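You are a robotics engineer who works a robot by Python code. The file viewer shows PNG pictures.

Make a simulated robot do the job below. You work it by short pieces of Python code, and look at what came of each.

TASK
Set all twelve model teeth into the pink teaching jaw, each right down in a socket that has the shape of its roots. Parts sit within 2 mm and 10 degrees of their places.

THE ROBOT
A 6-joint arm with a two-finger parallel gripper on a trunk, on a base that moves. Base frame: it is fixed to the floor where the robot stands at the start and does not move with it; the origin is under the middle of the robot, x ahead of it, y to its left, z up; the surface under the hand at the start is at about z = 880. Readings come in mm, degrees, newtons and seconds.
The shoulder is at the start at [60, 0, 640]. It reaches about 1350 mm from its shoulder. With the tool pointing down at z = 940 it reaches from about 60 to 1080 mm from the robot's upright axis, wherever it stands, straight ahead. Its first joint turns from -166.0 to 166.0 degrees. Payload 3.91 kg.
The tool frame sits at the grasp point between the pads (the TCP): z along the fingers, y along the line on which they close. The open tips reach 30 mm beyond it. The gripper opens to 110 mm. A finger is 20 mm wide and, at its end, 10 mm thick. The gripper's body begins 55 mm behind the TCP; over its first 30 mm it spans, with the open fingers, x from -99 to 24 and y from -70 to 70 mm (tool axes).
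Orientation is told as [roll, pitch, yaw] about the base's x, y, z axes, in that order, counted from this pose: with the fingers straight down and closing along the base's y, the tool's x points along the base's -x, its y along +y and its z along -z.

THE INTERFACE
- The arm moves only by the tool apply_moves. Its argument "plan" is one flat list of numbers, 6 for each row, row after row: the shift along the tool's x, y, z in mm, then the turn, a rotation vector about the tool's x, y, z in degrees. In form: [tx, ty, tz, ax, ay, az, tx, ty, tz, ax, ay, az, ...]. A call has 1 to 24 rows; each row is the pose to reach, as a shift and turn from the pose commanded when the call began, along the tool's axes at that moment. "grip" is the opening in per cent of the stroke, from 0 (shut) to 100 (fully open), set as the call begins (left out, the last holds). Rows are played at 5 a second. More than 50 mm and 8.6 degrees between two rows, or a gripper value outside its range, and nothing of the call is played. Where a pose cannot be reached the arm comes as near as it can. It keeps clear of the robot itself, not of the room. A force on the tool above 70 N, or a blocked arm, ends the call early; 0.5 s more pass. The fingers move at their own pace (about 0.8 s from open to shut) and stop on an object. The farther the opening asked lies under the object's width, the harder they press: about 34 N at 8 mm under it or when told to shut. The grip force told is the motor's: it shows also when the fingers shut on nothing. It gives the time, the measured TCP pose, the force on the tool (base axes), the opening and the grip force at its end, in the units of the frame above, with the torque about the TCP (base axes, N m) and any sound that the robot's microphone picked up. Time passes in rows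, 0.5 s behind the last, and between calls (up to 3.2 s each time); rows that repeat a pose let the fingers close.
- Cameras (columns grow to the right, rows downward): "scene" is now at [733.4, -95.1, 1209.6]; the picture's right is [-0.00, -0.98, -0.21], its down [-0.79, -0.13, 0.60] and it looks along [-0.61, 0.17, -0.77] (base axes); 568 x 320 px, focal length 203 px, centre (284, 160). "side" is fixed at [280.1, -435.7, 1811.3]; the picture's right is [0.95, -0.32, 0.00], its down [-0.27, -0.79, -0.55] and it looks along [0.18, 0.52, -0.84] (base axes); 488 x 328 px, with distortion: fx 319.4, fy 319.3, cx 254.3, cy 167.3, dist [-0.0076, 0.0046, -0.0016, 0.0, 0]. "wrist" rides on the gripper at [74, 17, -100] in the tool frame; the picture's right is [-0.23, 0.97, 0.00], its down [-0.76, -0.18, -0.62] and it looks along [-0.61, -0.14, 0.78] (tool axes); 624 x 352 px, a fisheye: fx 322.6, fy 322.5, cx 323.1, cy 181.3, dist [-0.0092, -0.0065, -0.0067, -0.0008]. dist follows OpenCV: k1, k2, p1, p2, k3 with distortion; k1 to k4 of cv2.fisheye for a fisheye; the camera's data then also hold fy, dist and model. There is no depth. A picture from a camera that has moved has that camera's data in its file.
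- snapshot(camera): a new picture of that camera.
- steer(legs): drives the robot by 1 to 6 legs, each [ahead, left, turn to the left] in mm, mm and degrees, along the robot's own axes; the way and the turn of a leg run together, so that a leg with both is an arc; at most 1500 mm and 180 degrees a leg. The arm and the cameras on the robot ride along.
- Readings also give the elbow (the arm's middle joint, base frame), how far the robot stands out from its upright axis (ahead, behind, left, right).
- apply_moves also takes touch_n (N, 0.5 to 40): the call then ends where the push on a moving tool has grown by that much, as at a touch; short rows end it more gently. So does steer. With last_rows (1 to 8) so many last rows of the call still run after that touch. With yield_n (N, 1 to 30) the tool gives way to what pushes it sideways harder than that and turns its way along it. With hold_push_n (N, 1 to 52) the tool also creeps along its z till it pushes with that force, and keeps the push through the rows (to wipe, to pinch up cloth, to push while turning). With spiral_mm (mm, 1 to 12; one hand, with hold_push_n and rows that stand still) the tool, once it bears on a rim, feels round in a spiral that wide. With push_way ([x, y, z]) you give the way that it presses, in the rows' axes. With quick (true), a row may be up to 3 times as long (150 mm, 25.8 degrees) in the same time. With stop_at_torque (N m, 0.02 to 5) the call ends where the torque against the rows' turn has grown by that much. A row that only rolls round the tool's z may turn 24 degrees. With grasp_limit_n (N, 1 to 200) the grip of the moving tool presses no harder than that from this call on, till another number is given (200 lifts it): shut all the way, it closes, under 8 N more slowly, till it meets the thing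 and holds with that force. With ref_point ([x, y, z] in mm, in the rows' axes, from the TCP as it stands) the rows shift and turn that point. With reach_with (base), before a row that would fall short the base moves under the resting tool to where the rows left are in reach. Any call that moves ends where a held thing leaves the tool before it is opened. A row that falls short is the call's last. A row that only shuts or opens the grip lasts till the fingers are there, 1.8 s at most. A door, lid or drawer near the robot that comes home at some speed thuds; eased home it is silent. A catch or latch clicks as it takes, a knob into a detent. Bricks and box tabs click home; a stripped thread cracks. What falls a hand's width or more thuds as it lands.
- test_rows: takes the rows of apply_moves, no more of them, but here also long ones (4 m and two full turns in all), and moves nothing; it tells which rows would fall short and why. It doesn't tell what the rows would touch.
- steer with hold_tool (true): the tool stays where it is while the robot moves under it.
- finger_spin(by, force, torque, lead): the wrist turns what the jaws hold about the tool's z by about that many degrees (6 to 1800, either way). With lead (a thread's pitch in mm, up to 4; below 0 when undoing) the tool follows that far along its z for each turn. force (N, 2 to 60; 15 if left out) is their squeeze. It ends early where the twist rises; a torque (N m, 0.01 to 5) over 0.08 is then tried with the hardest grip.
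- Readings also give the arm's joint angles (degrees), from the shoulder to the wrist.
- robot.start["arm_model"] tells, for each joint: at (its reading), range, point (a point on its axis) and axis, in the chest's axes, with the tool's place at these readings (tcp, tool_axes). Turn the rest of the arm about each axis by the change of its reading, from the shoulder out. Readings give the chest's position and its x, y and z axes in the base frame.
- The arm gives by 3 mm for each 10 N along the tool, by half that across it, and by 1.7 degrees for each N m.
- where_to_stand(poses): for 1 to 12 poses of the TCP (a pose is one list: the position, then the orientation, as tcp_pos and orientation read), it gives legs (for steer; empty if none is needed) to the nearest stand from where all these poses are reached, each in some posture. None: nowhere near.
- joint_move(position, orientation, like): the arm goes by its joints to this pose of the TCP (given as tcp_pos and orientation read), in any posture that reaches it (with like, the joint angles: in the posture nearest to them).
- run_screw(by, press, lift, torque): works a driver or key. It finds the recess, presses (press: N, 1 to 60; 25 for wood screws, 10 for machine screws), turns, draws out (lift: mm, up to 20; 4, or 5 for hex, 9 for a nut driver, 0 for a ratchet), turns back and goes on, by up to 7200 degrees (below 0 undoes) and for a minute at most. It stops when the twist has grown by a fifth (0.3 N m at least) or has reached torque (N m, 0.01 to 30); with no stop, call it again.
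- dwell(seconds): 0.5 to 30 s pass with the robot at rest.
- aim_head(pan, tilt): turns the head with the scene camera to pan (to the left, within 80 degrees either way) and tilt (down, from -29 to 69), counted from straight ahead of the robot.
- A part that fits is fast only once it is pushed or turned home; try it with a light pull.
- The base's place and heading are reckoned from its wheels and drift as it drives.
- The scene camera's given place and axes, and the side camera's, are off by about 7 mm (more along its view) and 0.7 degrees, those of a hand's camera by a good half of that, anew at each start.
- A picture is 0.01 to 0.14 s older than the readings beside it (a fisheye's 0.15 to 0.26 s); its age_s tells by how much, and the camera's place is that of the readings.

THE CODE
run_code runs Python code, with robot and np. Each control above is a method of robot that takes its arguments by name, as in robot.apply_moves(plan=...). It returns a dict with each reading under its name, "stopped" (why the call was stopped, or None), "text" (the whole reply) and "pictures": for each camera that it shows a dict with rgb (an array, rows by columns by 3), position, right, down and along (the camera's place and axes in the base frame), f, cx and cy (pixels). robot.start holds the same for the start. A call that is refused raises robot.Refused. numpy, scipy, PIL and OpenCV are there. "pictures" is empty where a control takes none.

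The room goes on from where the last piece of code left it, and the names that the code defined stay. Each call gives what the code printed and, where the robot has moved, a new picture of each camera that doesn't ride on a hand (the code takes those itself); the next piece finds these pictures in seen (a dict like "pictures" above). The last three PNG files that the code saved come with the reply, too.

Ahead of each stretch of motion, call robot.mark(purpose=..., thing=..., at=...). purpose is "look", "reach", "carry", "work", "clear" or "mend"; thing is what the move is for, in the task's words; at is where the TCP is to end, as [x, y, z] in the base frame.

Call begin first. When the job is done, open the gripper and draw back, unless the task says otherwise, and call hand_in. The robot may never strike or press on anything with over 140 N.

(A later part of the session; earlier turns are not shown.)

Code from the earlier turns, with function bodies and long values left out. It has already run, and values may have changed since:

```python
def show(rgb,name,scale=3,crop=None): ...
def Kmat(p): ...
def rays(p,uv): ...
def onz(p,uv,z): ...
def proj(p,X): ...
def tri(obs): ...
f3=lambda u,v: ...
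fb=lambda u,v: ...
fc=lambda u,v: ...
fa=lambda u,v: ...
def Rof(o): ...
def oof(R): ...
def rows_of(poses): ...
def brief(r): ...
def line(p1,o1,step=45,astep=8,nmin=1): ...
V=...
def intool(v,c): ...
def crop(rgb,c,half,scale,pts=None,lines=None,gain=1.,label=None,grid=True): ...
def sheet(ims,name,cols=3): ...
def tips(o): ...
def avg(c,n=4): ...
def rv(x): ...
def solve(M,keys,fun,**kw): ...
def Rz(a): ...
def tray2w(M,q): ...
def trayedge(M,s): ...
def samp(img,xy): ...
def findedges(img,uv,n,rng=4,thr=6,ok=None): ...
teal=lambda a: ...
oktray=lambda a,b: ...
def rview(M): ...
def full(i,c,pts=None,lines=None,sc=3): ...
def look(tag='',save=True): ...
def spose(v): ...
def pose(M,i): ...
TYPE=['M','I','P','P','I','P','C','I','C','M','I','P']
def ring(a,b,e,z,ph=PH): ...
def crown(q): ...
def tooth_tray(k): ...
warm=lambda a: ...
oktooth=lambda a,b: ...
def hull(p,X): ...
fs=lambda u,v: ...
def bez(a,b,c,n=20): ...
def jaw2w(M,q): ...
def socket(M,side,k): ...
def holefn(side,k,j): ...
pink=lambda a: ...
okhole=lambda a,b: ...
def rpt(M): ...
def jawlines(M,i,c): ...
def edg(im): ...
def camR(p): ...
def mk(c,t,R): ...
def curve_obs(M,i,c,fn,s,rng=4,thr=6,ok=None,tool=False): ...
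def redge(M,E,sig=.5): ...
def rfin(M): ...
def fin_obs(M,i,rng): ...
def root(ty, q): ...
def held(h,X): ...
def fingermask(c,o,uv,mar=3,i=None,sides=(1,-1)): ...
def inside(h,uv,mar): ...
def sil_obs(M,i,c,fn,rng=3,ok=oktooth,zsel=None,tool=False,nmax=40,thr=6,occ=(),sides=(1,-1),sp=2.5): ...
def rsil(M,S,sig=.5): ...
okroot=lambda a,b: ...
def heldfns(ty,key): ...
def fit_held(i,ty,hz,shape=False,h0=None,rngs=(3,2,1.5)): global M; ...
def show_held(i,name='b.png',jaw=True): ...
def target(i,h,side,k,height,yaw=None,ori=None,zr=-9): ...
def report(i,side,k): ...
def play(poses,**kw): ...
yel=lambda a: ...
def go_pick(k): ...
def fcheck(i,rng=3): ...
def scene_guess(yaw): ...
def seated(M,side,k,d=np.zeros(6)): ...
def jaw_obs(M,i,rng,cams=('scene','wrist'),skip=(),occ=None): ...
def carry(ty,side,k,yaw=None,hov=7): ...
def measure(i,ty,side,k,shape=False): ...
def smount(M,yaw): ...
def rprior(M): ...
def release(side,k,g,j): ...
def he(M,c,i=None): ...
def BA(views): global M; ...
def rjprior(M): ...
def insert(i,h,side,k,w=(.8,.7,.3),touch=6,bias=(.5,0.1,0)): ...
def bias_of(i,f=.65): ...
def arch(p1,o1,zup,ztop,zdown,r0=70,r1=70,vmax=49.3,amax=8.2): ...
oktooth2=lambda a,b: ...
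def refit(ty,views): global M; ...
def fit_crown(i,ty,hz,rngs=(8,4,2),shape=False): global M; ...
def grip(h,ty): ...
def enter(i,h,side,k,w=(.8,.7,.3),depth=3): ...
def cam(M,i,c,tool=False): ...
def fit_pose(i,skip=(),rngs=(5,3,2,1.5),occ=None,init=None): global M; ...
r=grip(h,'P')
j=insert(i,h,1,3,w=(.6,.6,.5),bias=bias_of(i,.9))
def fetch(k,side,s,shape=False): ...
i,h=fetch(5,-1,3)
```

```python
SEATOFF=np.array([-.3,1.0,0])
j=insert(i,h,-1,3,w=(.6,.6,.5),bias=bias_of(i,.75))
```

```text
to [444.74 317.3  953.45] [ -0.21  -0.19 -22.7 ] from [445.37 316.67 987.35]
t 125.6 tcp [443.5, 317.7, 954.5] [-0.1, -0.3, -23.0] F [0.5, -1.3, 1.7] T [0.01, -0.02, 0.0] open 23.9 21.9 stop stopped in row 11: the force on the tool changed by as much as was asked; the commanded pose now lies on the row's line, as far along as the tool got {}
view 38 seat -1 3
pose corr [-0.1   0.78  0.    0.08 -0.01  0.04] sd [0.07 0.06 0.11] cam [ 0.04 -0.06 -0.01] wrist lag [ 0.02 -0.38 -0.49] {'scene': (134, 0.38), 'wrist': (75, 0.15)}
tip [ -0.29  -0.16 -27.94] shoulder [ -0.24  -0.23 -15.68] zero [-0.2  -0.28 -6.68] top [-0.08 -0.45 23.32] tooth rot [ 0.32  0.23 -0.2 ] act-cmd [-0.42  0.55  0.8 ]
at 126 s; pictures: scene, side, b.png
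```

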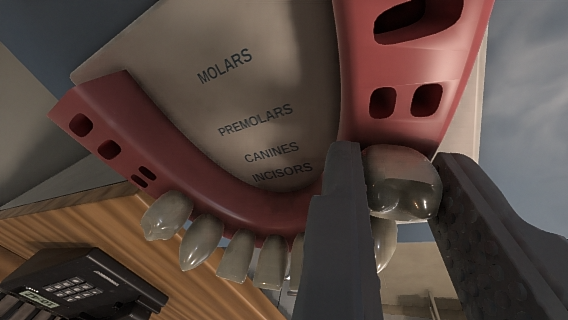

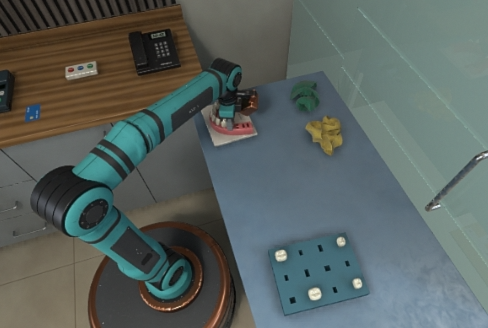

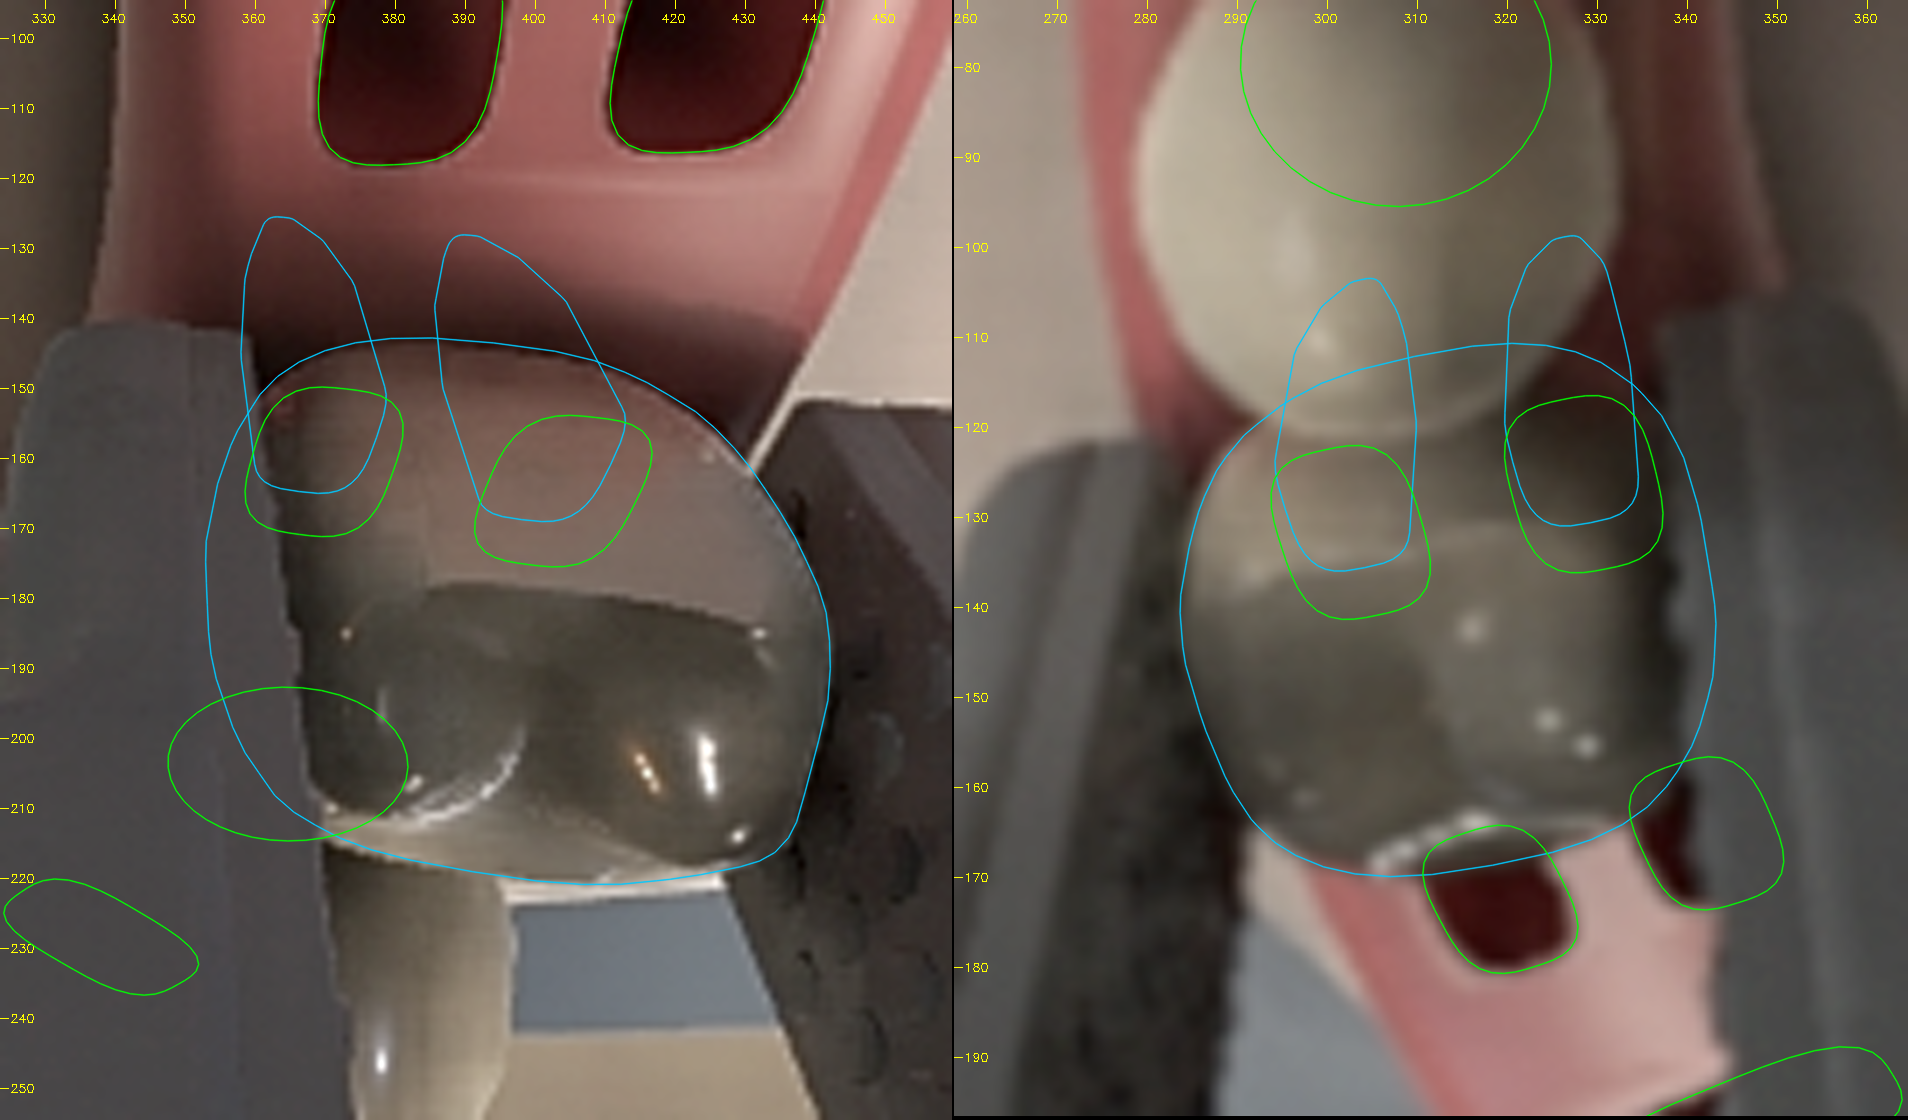

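```python
SEATOFF=np.array([-.35,.8,0]); OFFJ=np.array([-.35,.8,.6]); OFFT=np.array([-.5,-.1,1.1])
release(-1,3,35,j)
i,h=fetch(3,1,4)
```

```text
t 126.2 tcp [443.0, 318.0, 954.2] [-0.1, -0.3, -23.0] F [-0.1, -0.4, -0.5] T [0.0, -0.02, -0.03] open 38.9 0.1 stop None {'mean force': [0.25, -0.53, 0.16]}
view 39 released -1 3
19 rows
t 131.1 tcp [619.9, -205.7, 942.6] [-0.1, 0.1, -6.0] F [0.1, -0.7, -0.2] T [0.0, 0.0, -0.01] open 38.9 0.2 stop None {}
view 40 at tooth 3
scene pose - cmd [-0.38  0.61  2.3 ] [-0.    0.13 -5.92]
finger check [ 0.11  0.53 -0.42 -0.12  0.02]
crown [ 0.11 -0.82 26.62 -0.01  0.01 -0.21] scene-wrist [-0.06 -1.3   0.23] rms [0.45 0.25] [50, 53]
t 132.2 tcp [620.2, -206.7, 942.4] [0.1, 0.0, -6.0] F [0.3, 0.2, 0.8] T [-0.05, -0.05, -0.02] open 23.7 19.8 stop None {}
22 rows
t 137.8 tcp [462.8, 445.7, 986.4] [-0.1, 0.2, 16.8] F [0.2, -0.2, 0.2] T [-0.04, -0.01, -0.01] open 23.9 21.0 stop None {}
view 41 hover 1 4
pose corr [-0.46 -0.16 -0.33  0.05  0.04 -0.03] sd [0.13 0.13 0.22] cam [ 0.02 -0.05  0.02] wrist lag [ 0.62  0.6  -0.2 ] {'scene': (65, 0.31), 'wrist': (82, 0.19)}
held [-0.13 -0.13 26.42  0.21  0.34  0.8 ] sd [0.08 0.07 0.09 0.15 0.17 0.51] tip [ 0.08 -0.25 61.67] n [30, 24, 25, 31, 14, 11] rms [0.46 0.39 0.19 0.28 0.23 0.49]
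tip [-0.88  0.05  3.81] shoulder [-0.78  0.1  16.07] zero [-0.71  0.14 25.07] top [-0.47  0.26 55.06] tooth rot [-0.24  0.46 -0.98] act-cmd [-1.3   0.87 -0.18]
at 138 s; pictures: scene, side, c.png, b.png, a.png
```

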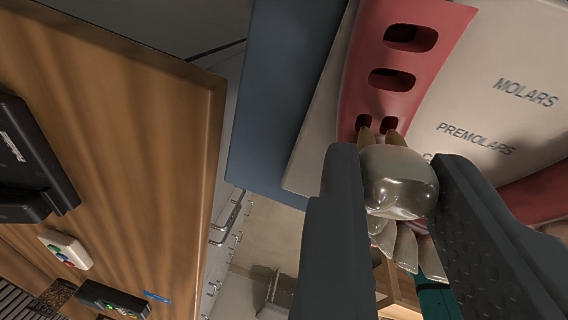

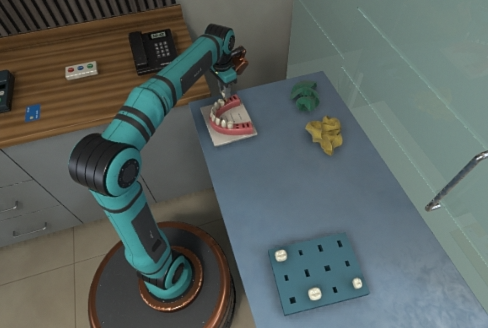

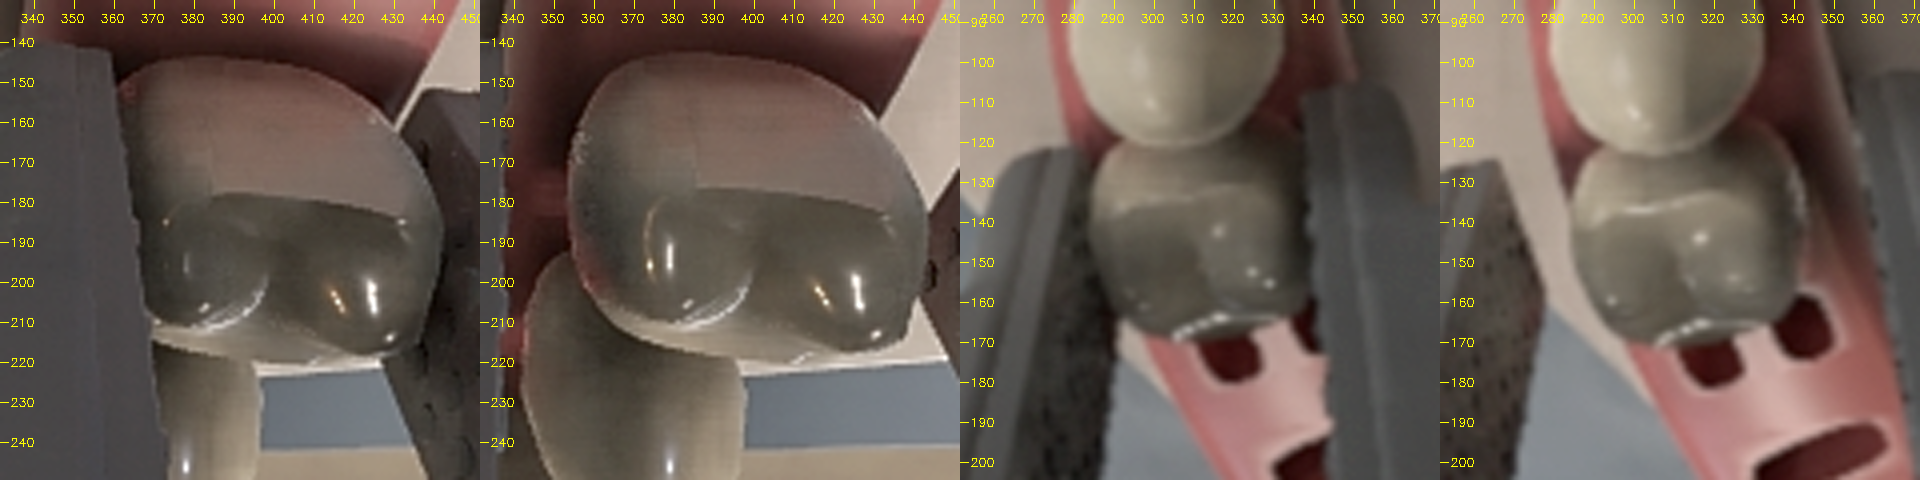

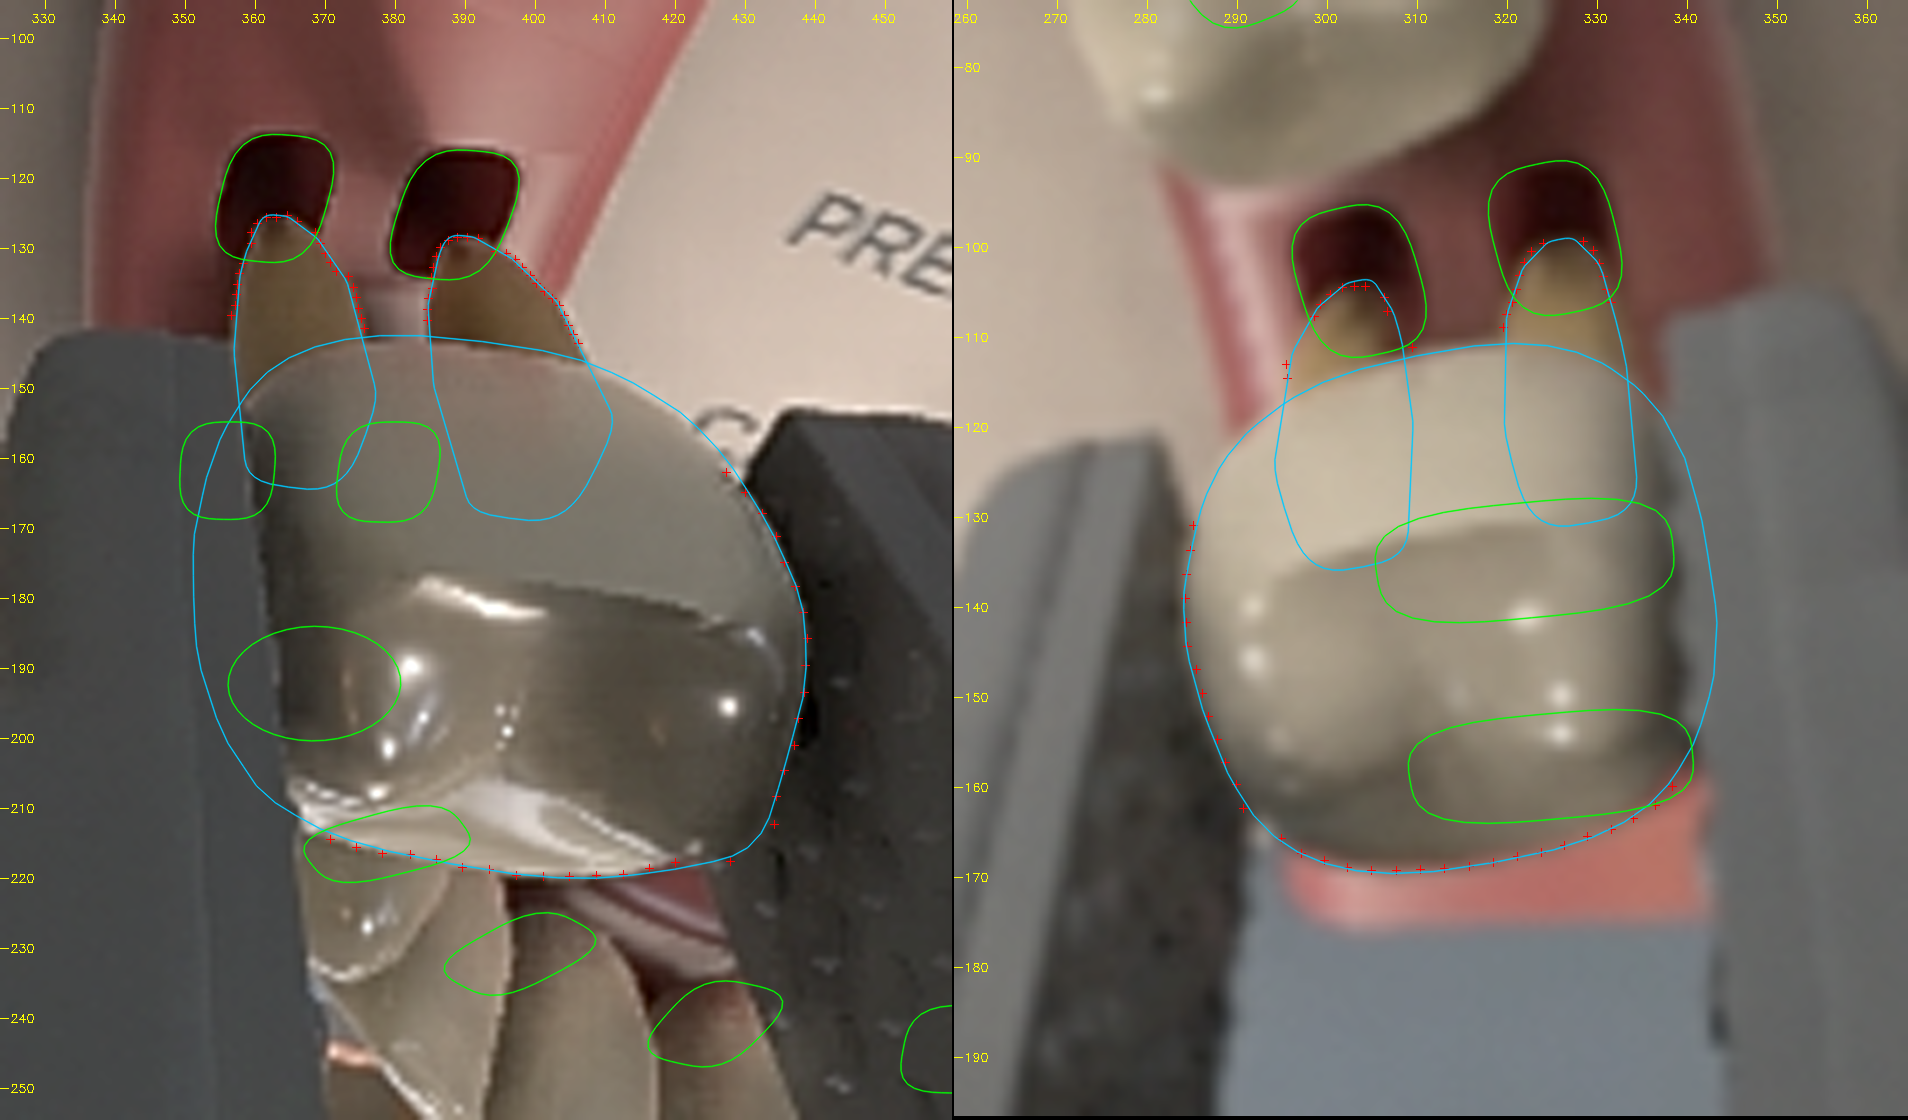

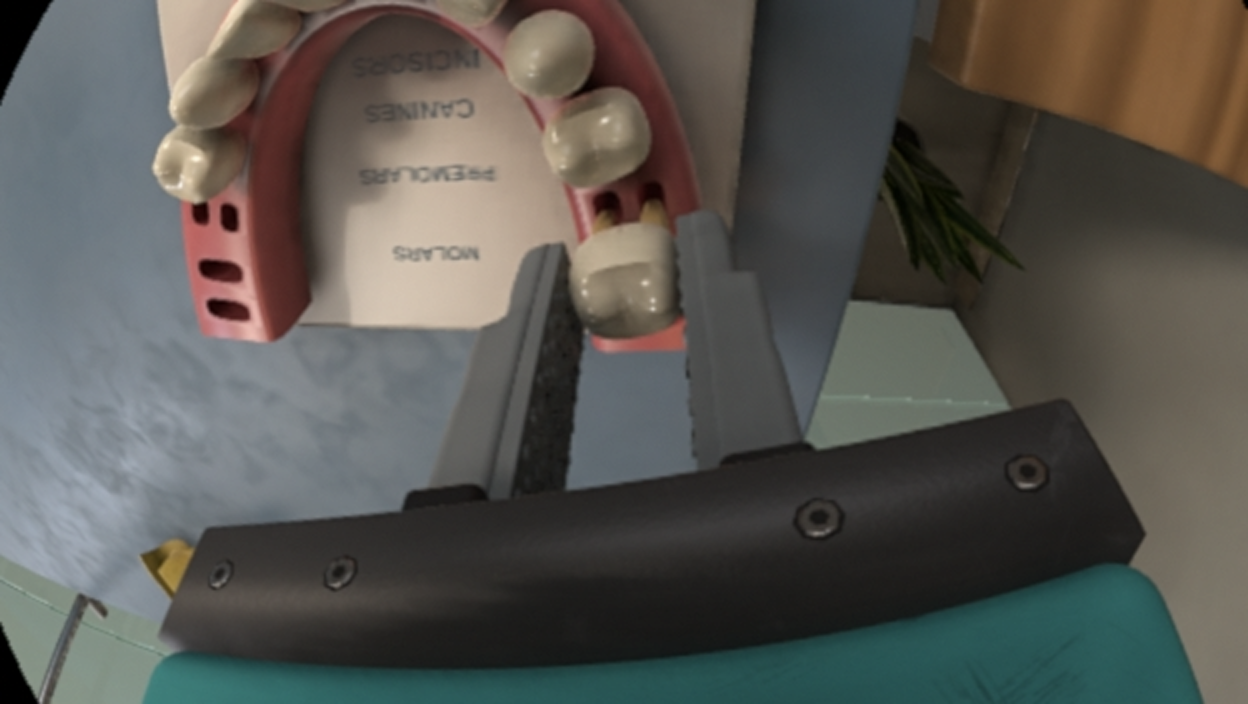

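```python
SEATOFF=np.array([-.5,1.0,0])
j=insert(i,h,1,4,w=(.6,.6,.5),bias=bias_of(i,.8))
```

```text
to [464.73 444.7  955.19] [ 0.14 -0.28 17.47] from [464.8  444.87 987.25]
t 140.8 tcp [463.1, 445.2, 956.4] [-0.1, -0.3, 17.3] F [-0.1, 0.8, 1.8] T [0.02, -0.02, 0.0] open 23.9 20.4 stop stopped in row 13: the force on the tool changed by as much as was asked; the commanded pose now lies on the row's line, as far along as the tool got {}
view 42 seat 1 4
pose corr [-0.74 -0.22 -0.5  -0.04 -0.01 -0.01] sd [0.07 0.11 0.18] cam [ 0.02 -0.04  0.02] wrist lag [0.08 0.1  0.21] {'scene': (33, 0.43), 'wrist': (67, 0.17)}
tip [  0.08  -0.78 -28.39] shoulder [  0.08  -0.72 -16.13] zero [ 0.08 -0.67 -7.13] top [ 0.09 -0.5  22.87] tooth rot [-0.32  0.01 -0.46] act-cmd [-0.56  0.46 -1.02]
at 141 s; pictures: scene, side, b.png
```

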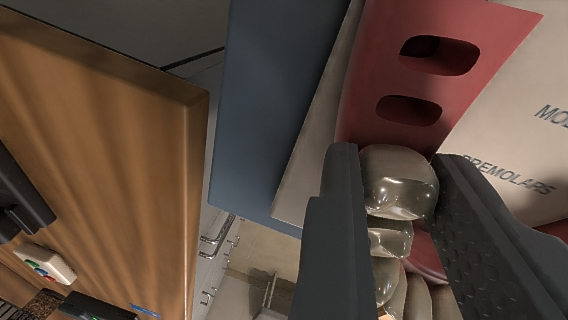

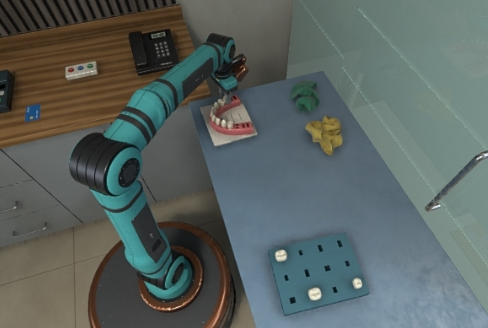

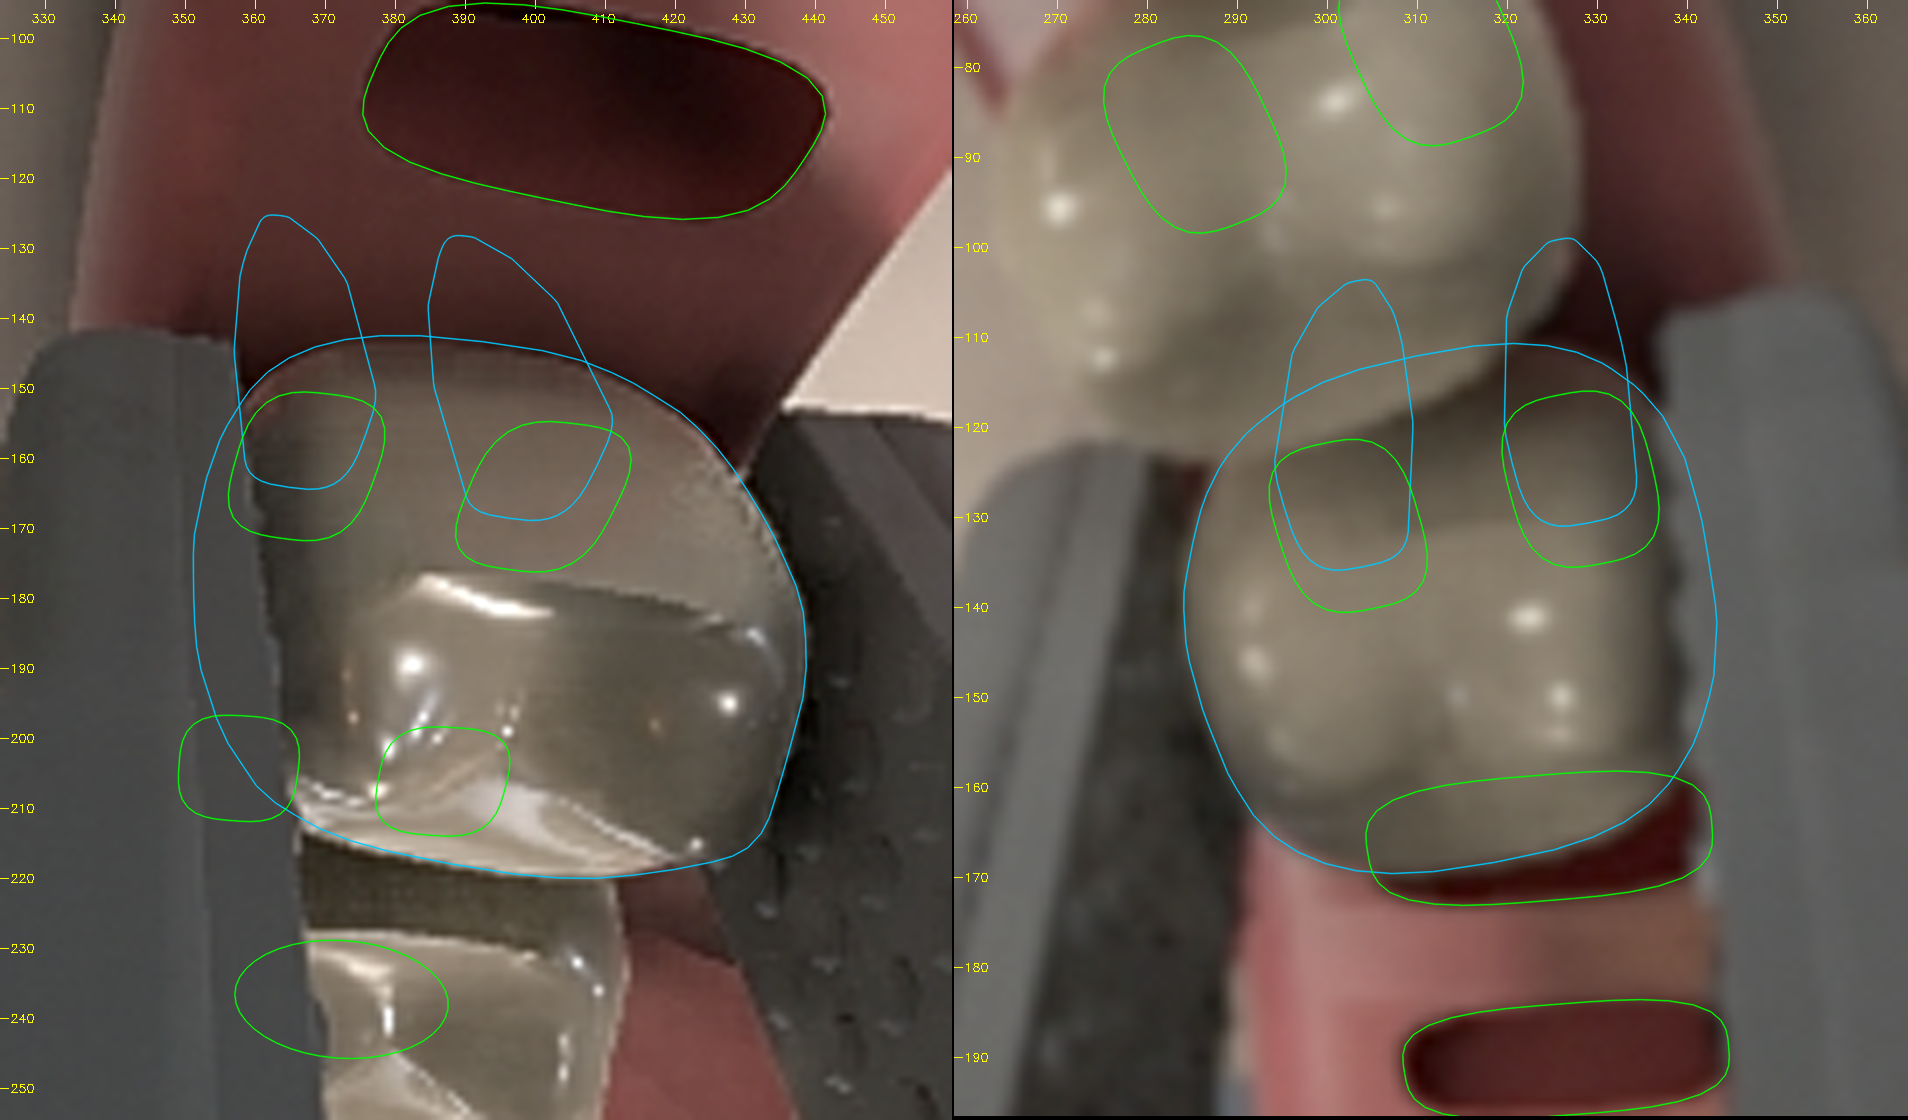

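```python
SEATOFF=np.array([-.45,.65,0]); OFFJ=np.array([-.45,.65,.3]); OFFT=np.array([-.5,.4,1.6])
release(1,4,35,j)
i,h=fetch(11,-1,4)
```

```text
t 141.5 tcp [463.4, 445.4, 956.5] [-0.1, -0.2, 17.3] F [0.1, 0.2, 0.5] T [-0.01, 0.0, -0.02] open 39.1 0.1 stop None {'mean force': [0.22, 0.32, 0.33]}
view 43 released 1 4
24 rows
t 147.4 tcp [607.4, -326.1, 941.7] [0.1, 0.2, -5.9] F [-0.2, -0.5, 0.8] T [-0.01, 0.02, 0.01] open 39.1 0.1 stop None {}
view 44 at tooth 11
scene pose - cmd [ 0.07 -0.02  1.13] [ 0.08  0.08 -5.8 ]
finger check [ 0.14  0.33  0.43  0.09 -0.12]
crown [ 1.14  0.43 24.85 -0.    0.01 -0.17] scene-wrist [-0.08 -1.46  0.23] rms [0.47 0.28] [48, 53]
t 148.8 tcp [606.4, -325.9, 942.5] [0.1, 0.3, -6.2] F [-0.2, -0.4, 2.2] T [-0.06, 0.04, -0.05] open 23.9 20.4 stop None {'mean force': [0.2, -0.28, 0.57]}
21 rows
t 154.1 tcp [466.3, 311.2, 989.9] [0.0, -0.1, -14.0] F [-0.5, 0.4, 0.2] T [-0.01, 0.03, -0.01] open 23.9 20.2 stop None {}
view 45 hover -1 4
pose corr [-0.17  0.64 -0.17  0.09  0.03  0.  ] sd [0.13 0.11 0.15] cam [ 0.05 -0.11  0.  ] wrist lag [ 0.18  0.64 -0.79] {'scene': (111, 0.29), 'wrist': (59, 0.14)}
held [ 0.82 -0.14 25.64  0.01 -0.02  0.85] sd [0.08 0.06 0.09 0.14 0.21 0.47] tip [ 0.8  -0.14 60.9 ] n [29, 23, 25, 31, 7, 7] rms [0.4  0.5  0.24 0.37 0.71 0.37]
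tip [-1.14  0.77  6.68] shoulder [-1.15  0.76 18.93] zero [-1.16  0.75 27.93] top [-1.19  0.72 57.93] tooth rot [ 0.05 -0.06 -0.58] act-cmd [-0.82  1.51  1.62]
at 154 s; pictures: scene, side, c.png, b.png, a.png
```

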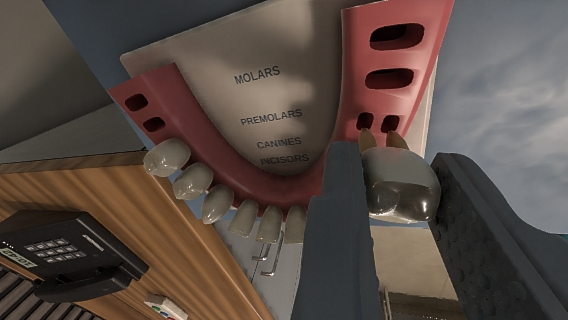

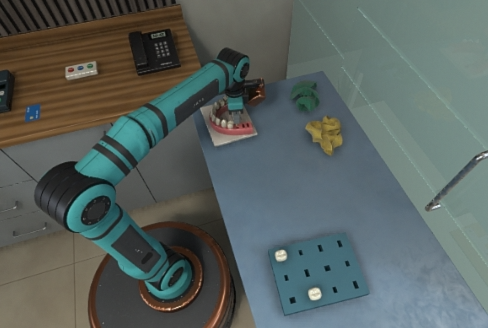

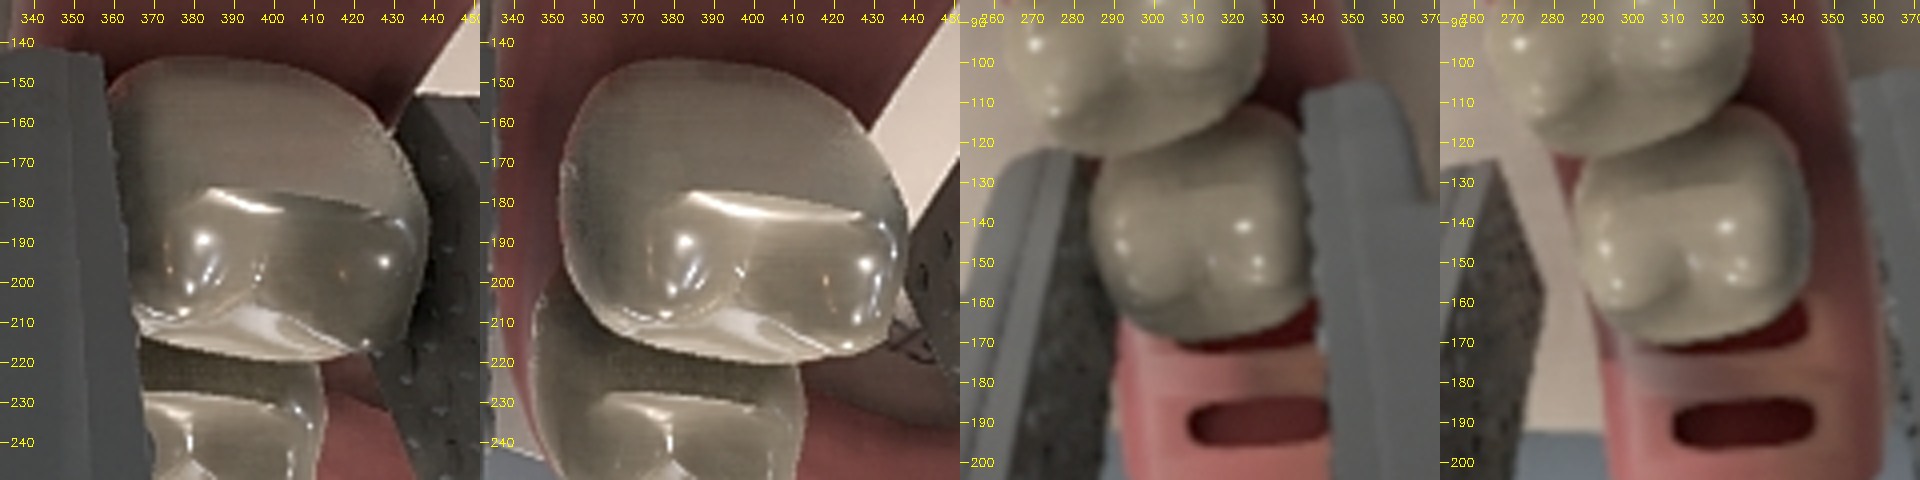

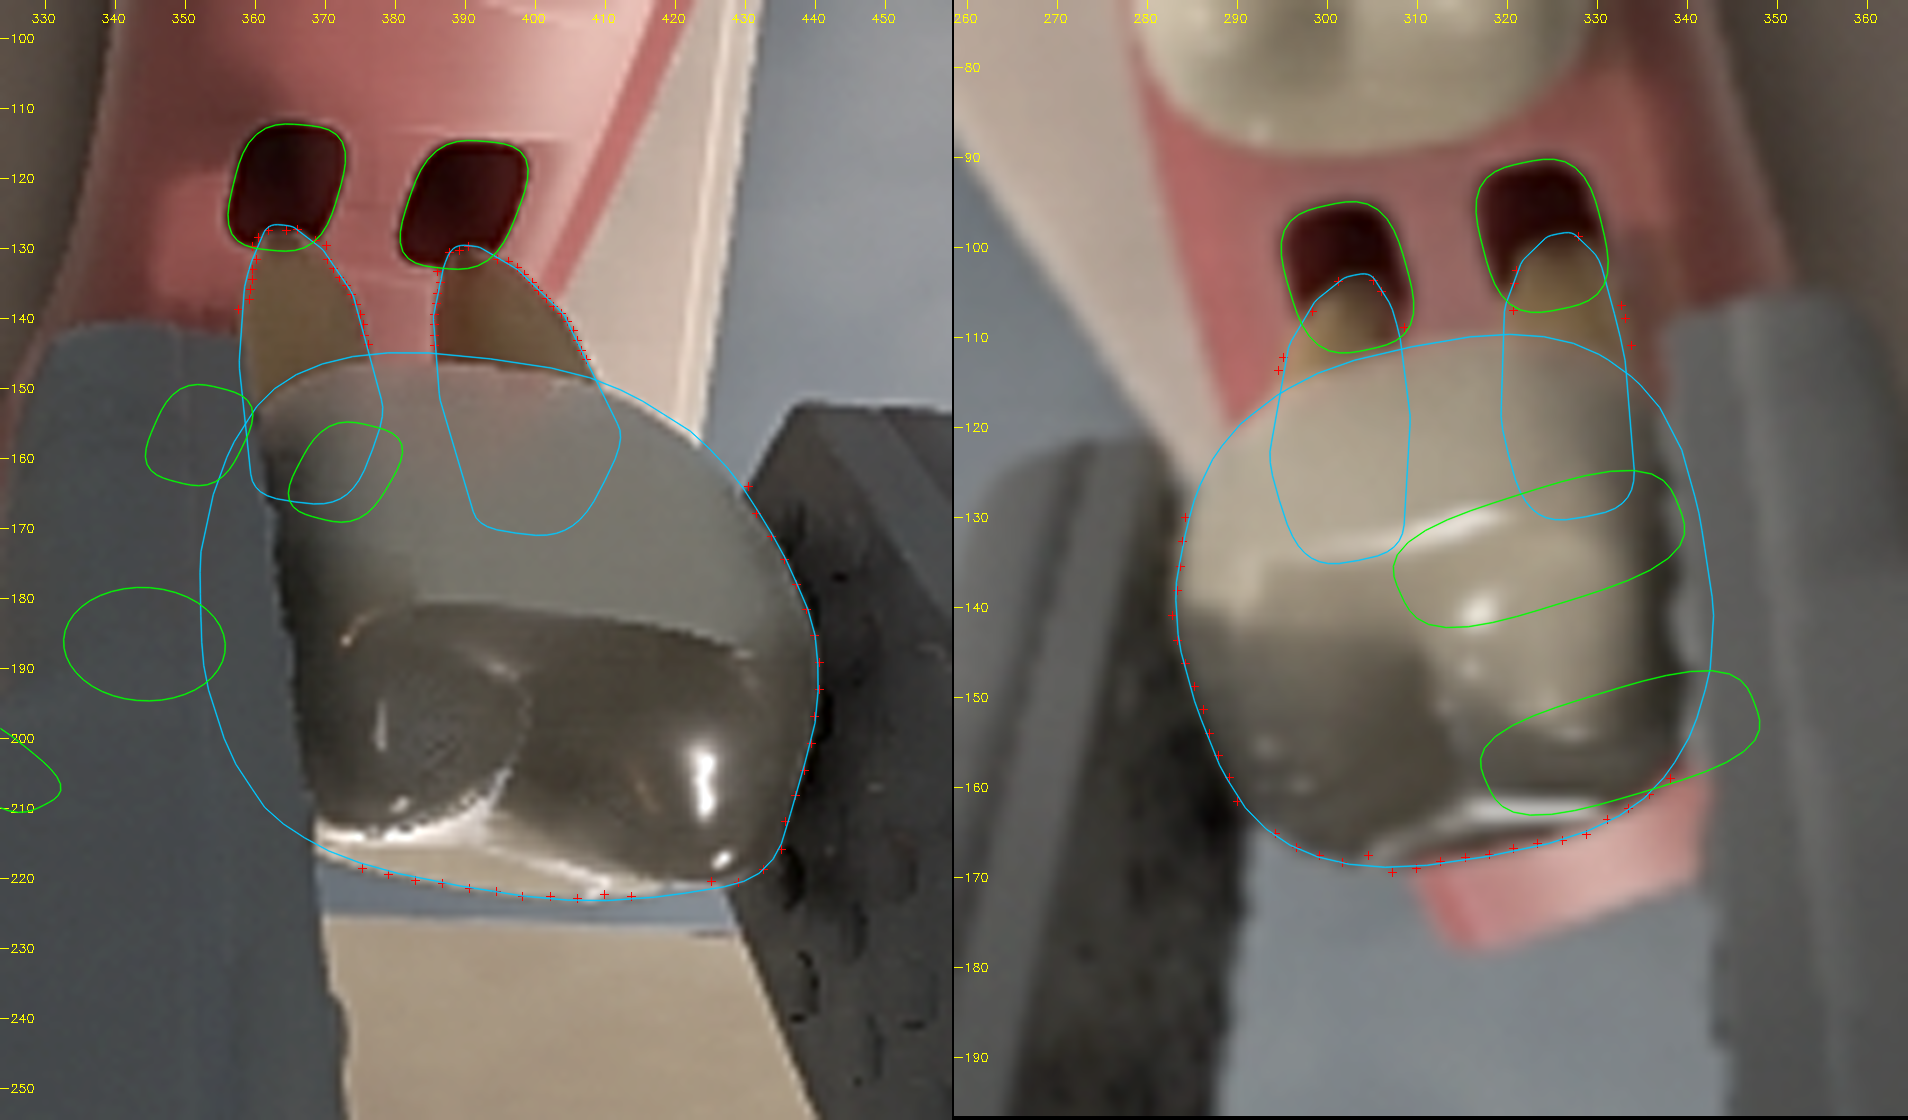

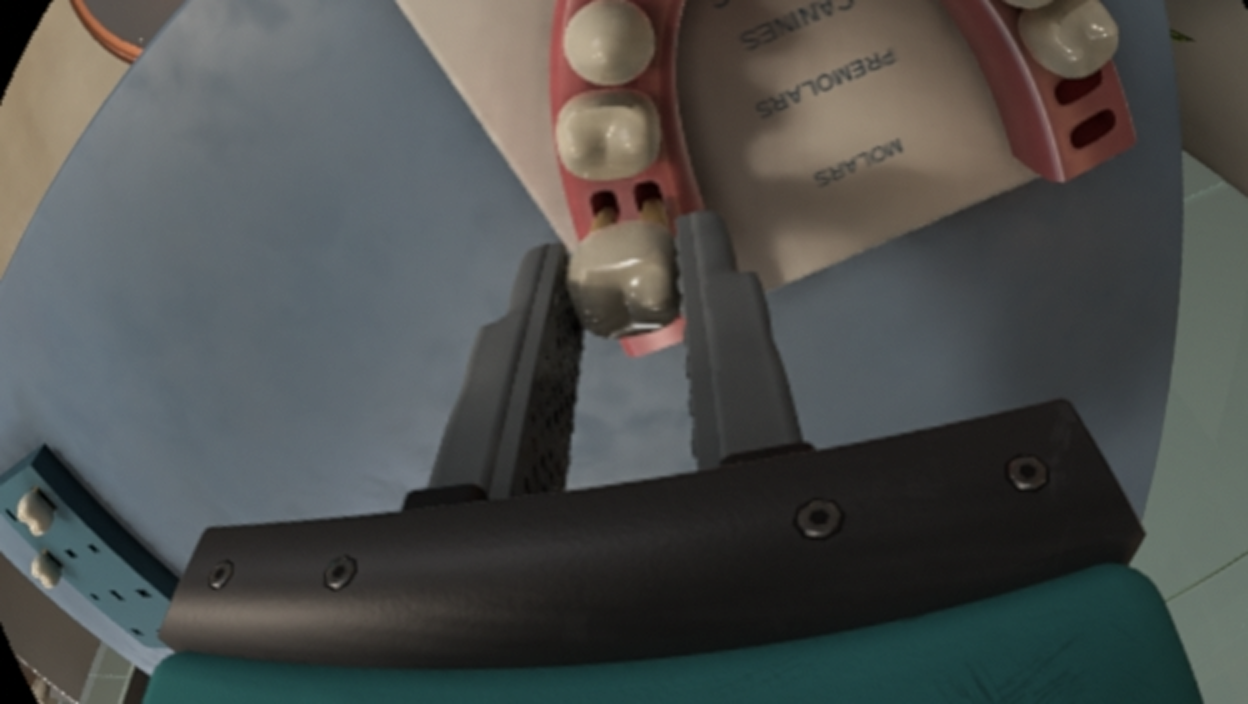

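```python
SEATOFF=np.array([-.45,.85,0])
j=insert(i,h,-1,4,w=(.6,.6,.5),bias=bias_of(i,.7))
```

```text
to [468.86 309.22 952.62] [ -0.03   0.04 -13.94] from [468.15 309.75 987.55]
t 156.7 tcp [467.8, 310.2, 954.2] [0.0, -0.1, -14.0] F [0.7, -0.1, 1.0] T [0.0, -0.01, -0.01] open 23.9 20.0 stop stopped in row 10: the force on the tool changed by as much as was asked; the commanded pose now lies on the row's line, as far along as the tool got {}
view 46 seat -1 4
pose corr [-0.43  0.48 -0.51  0.33  0.02 -0.06] sd [0.08 0.11 0.19] cam [ 0.04 -0.1   0.01] wrist lag [-0.02 -0.43 -0.45] {'scene': (73, 0.29), 'wrist': (31, 0.16)}
tip [  0.21  -0.18 -28.47] shoulder [  0.2   -0.24 -16.21] zero [ 0.19 -0.28 -7.21] top [ 0.18 -0.42 22.79] tooth rot [ 0.26 -0.03 -0.63] act-cmd [-0.48  0.56  0.33]
at 157 s; pictures: scene, side, b.png
```

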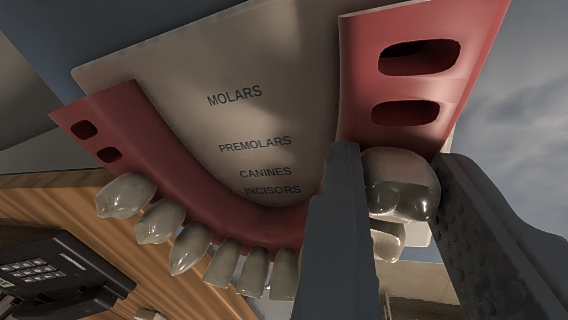

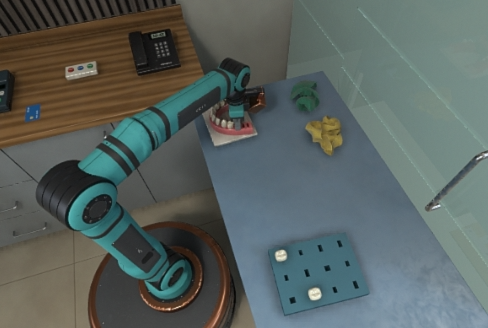

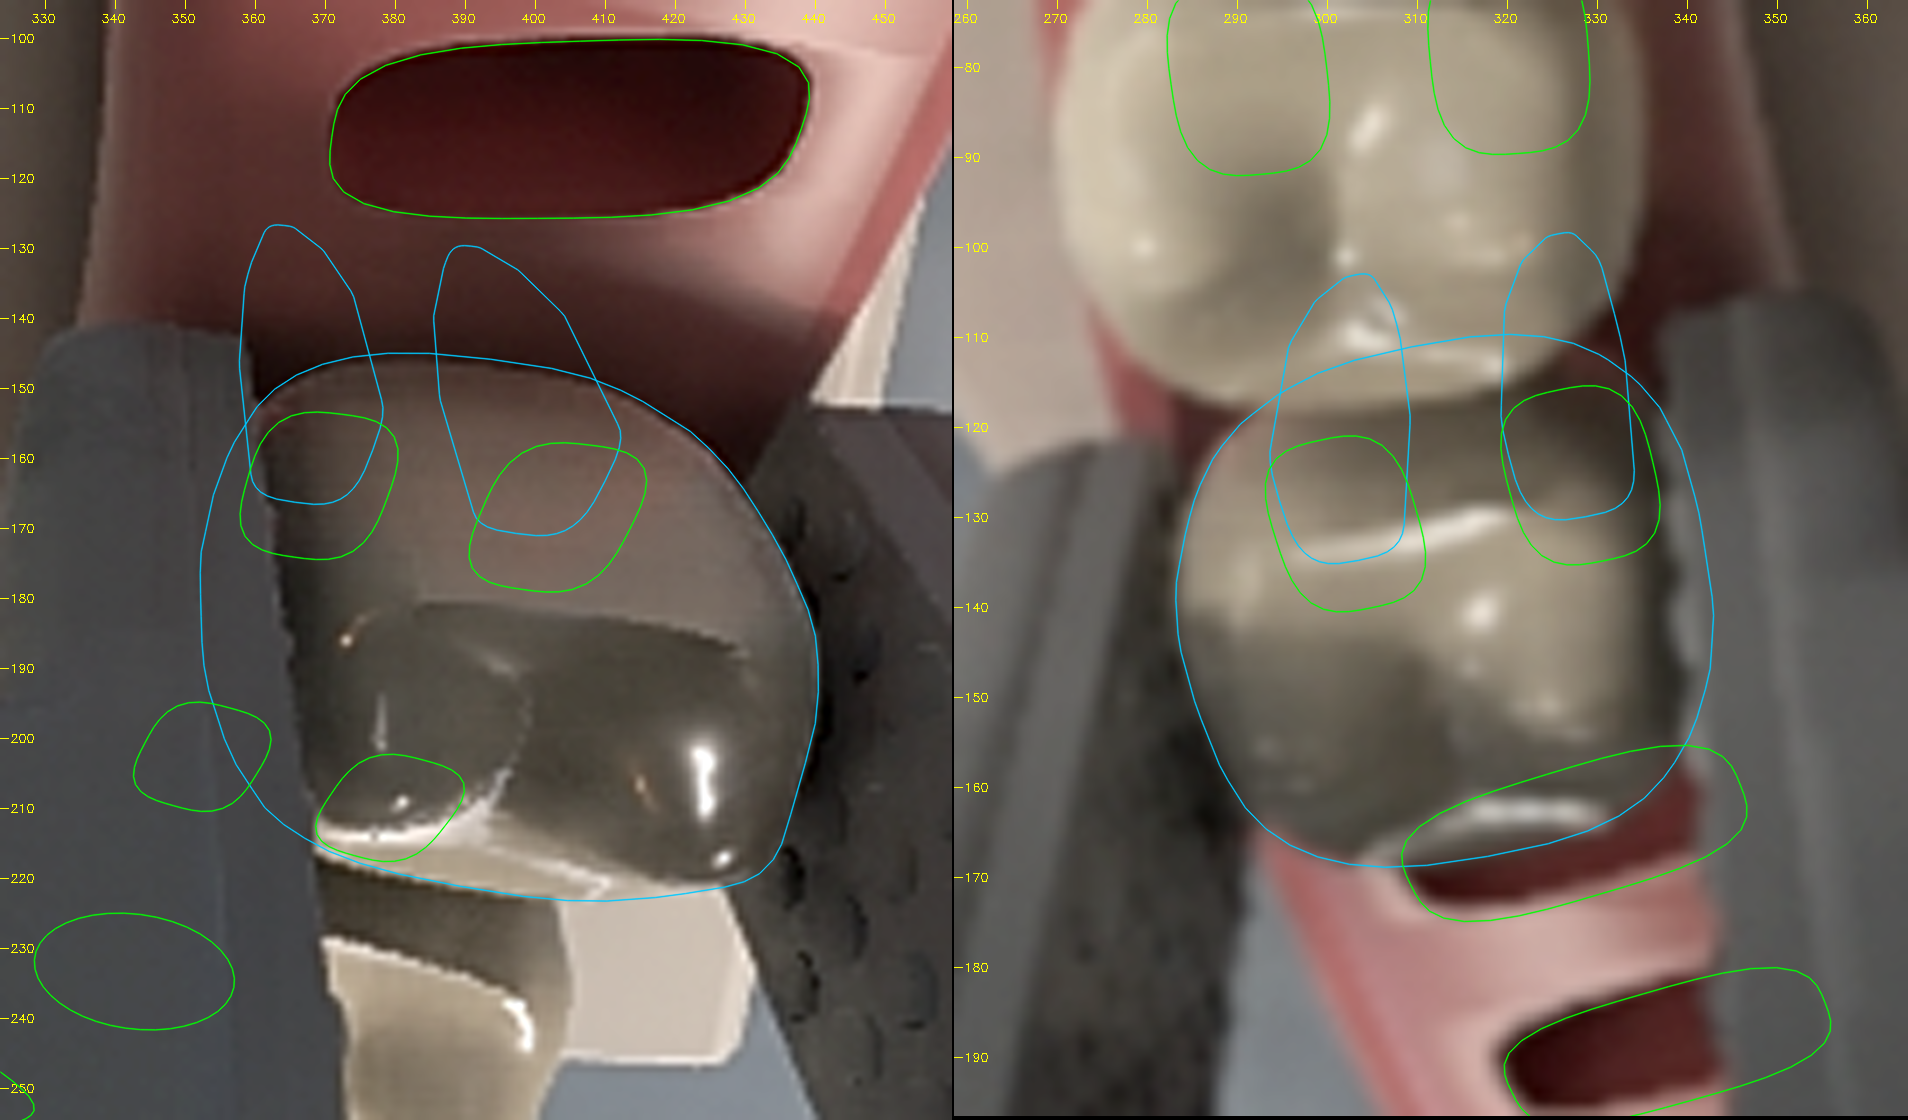

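```python
SEATOFF=np.array([-.48,.65,0]); OFFT=np.array([-.4,.2,1.4])
release(-1,4,35,j)
h=go_pick(0); q=len(V)-1
h=fit_crown(q,'M',25,shape=True); show_held(q,'a.png',jaw=False)
```

```text
t 157.1 tcp [467.5, 310.3, 953.9] [-0.1, 0.0, -14.0] F [0.3, 0.0, 0.1] T [0.04, 0.03, -0.02] open 38.2 0.1 stop None {'mean force': [-0.07, 0.07, 0.54]}
view 47 released -1 4
18 rows
t 161.7 tcp [440.5, -188.0, 942.1] [-0.2, 0.1, -6.3] F [1.1, -1.1, 0.6] T [-0.03, 0.02, 0.02] open 44.1 0.1 stop None {}
view 48 at tooth 0
scene pose - cmd [-0.78  0.08  1.06] [-0.25  0.1  -6.19]
finger check [ 0.02 -0.79 -1.47  0.12  0.06]
crown [ 0.06  0.83 25.21 -0.01 -0.02 -0.18] scene-wrist [ 0.11 -0.83  0.51] rms [0.87 0.63] [60, 69]
crown [ 0.    0.79 25.2  -0.    0.01 -0.22] scene-wrist [ 0.08 -0.88  0.3 ] rms [0.65 0.5 ] [59, 68]
 z [ 6.    9.86 13.95 18.5  23.05 26.91 28.73] 
 a [12.19 15.4  16.25 16.19 14.48 12.75  9.98] 
 b [12.78 14.71 15.23 15.41 14.19 11.6   9.45] [ 2.9  28.73]
at 162 s; pictures: scene, side, c.png, a.png
```

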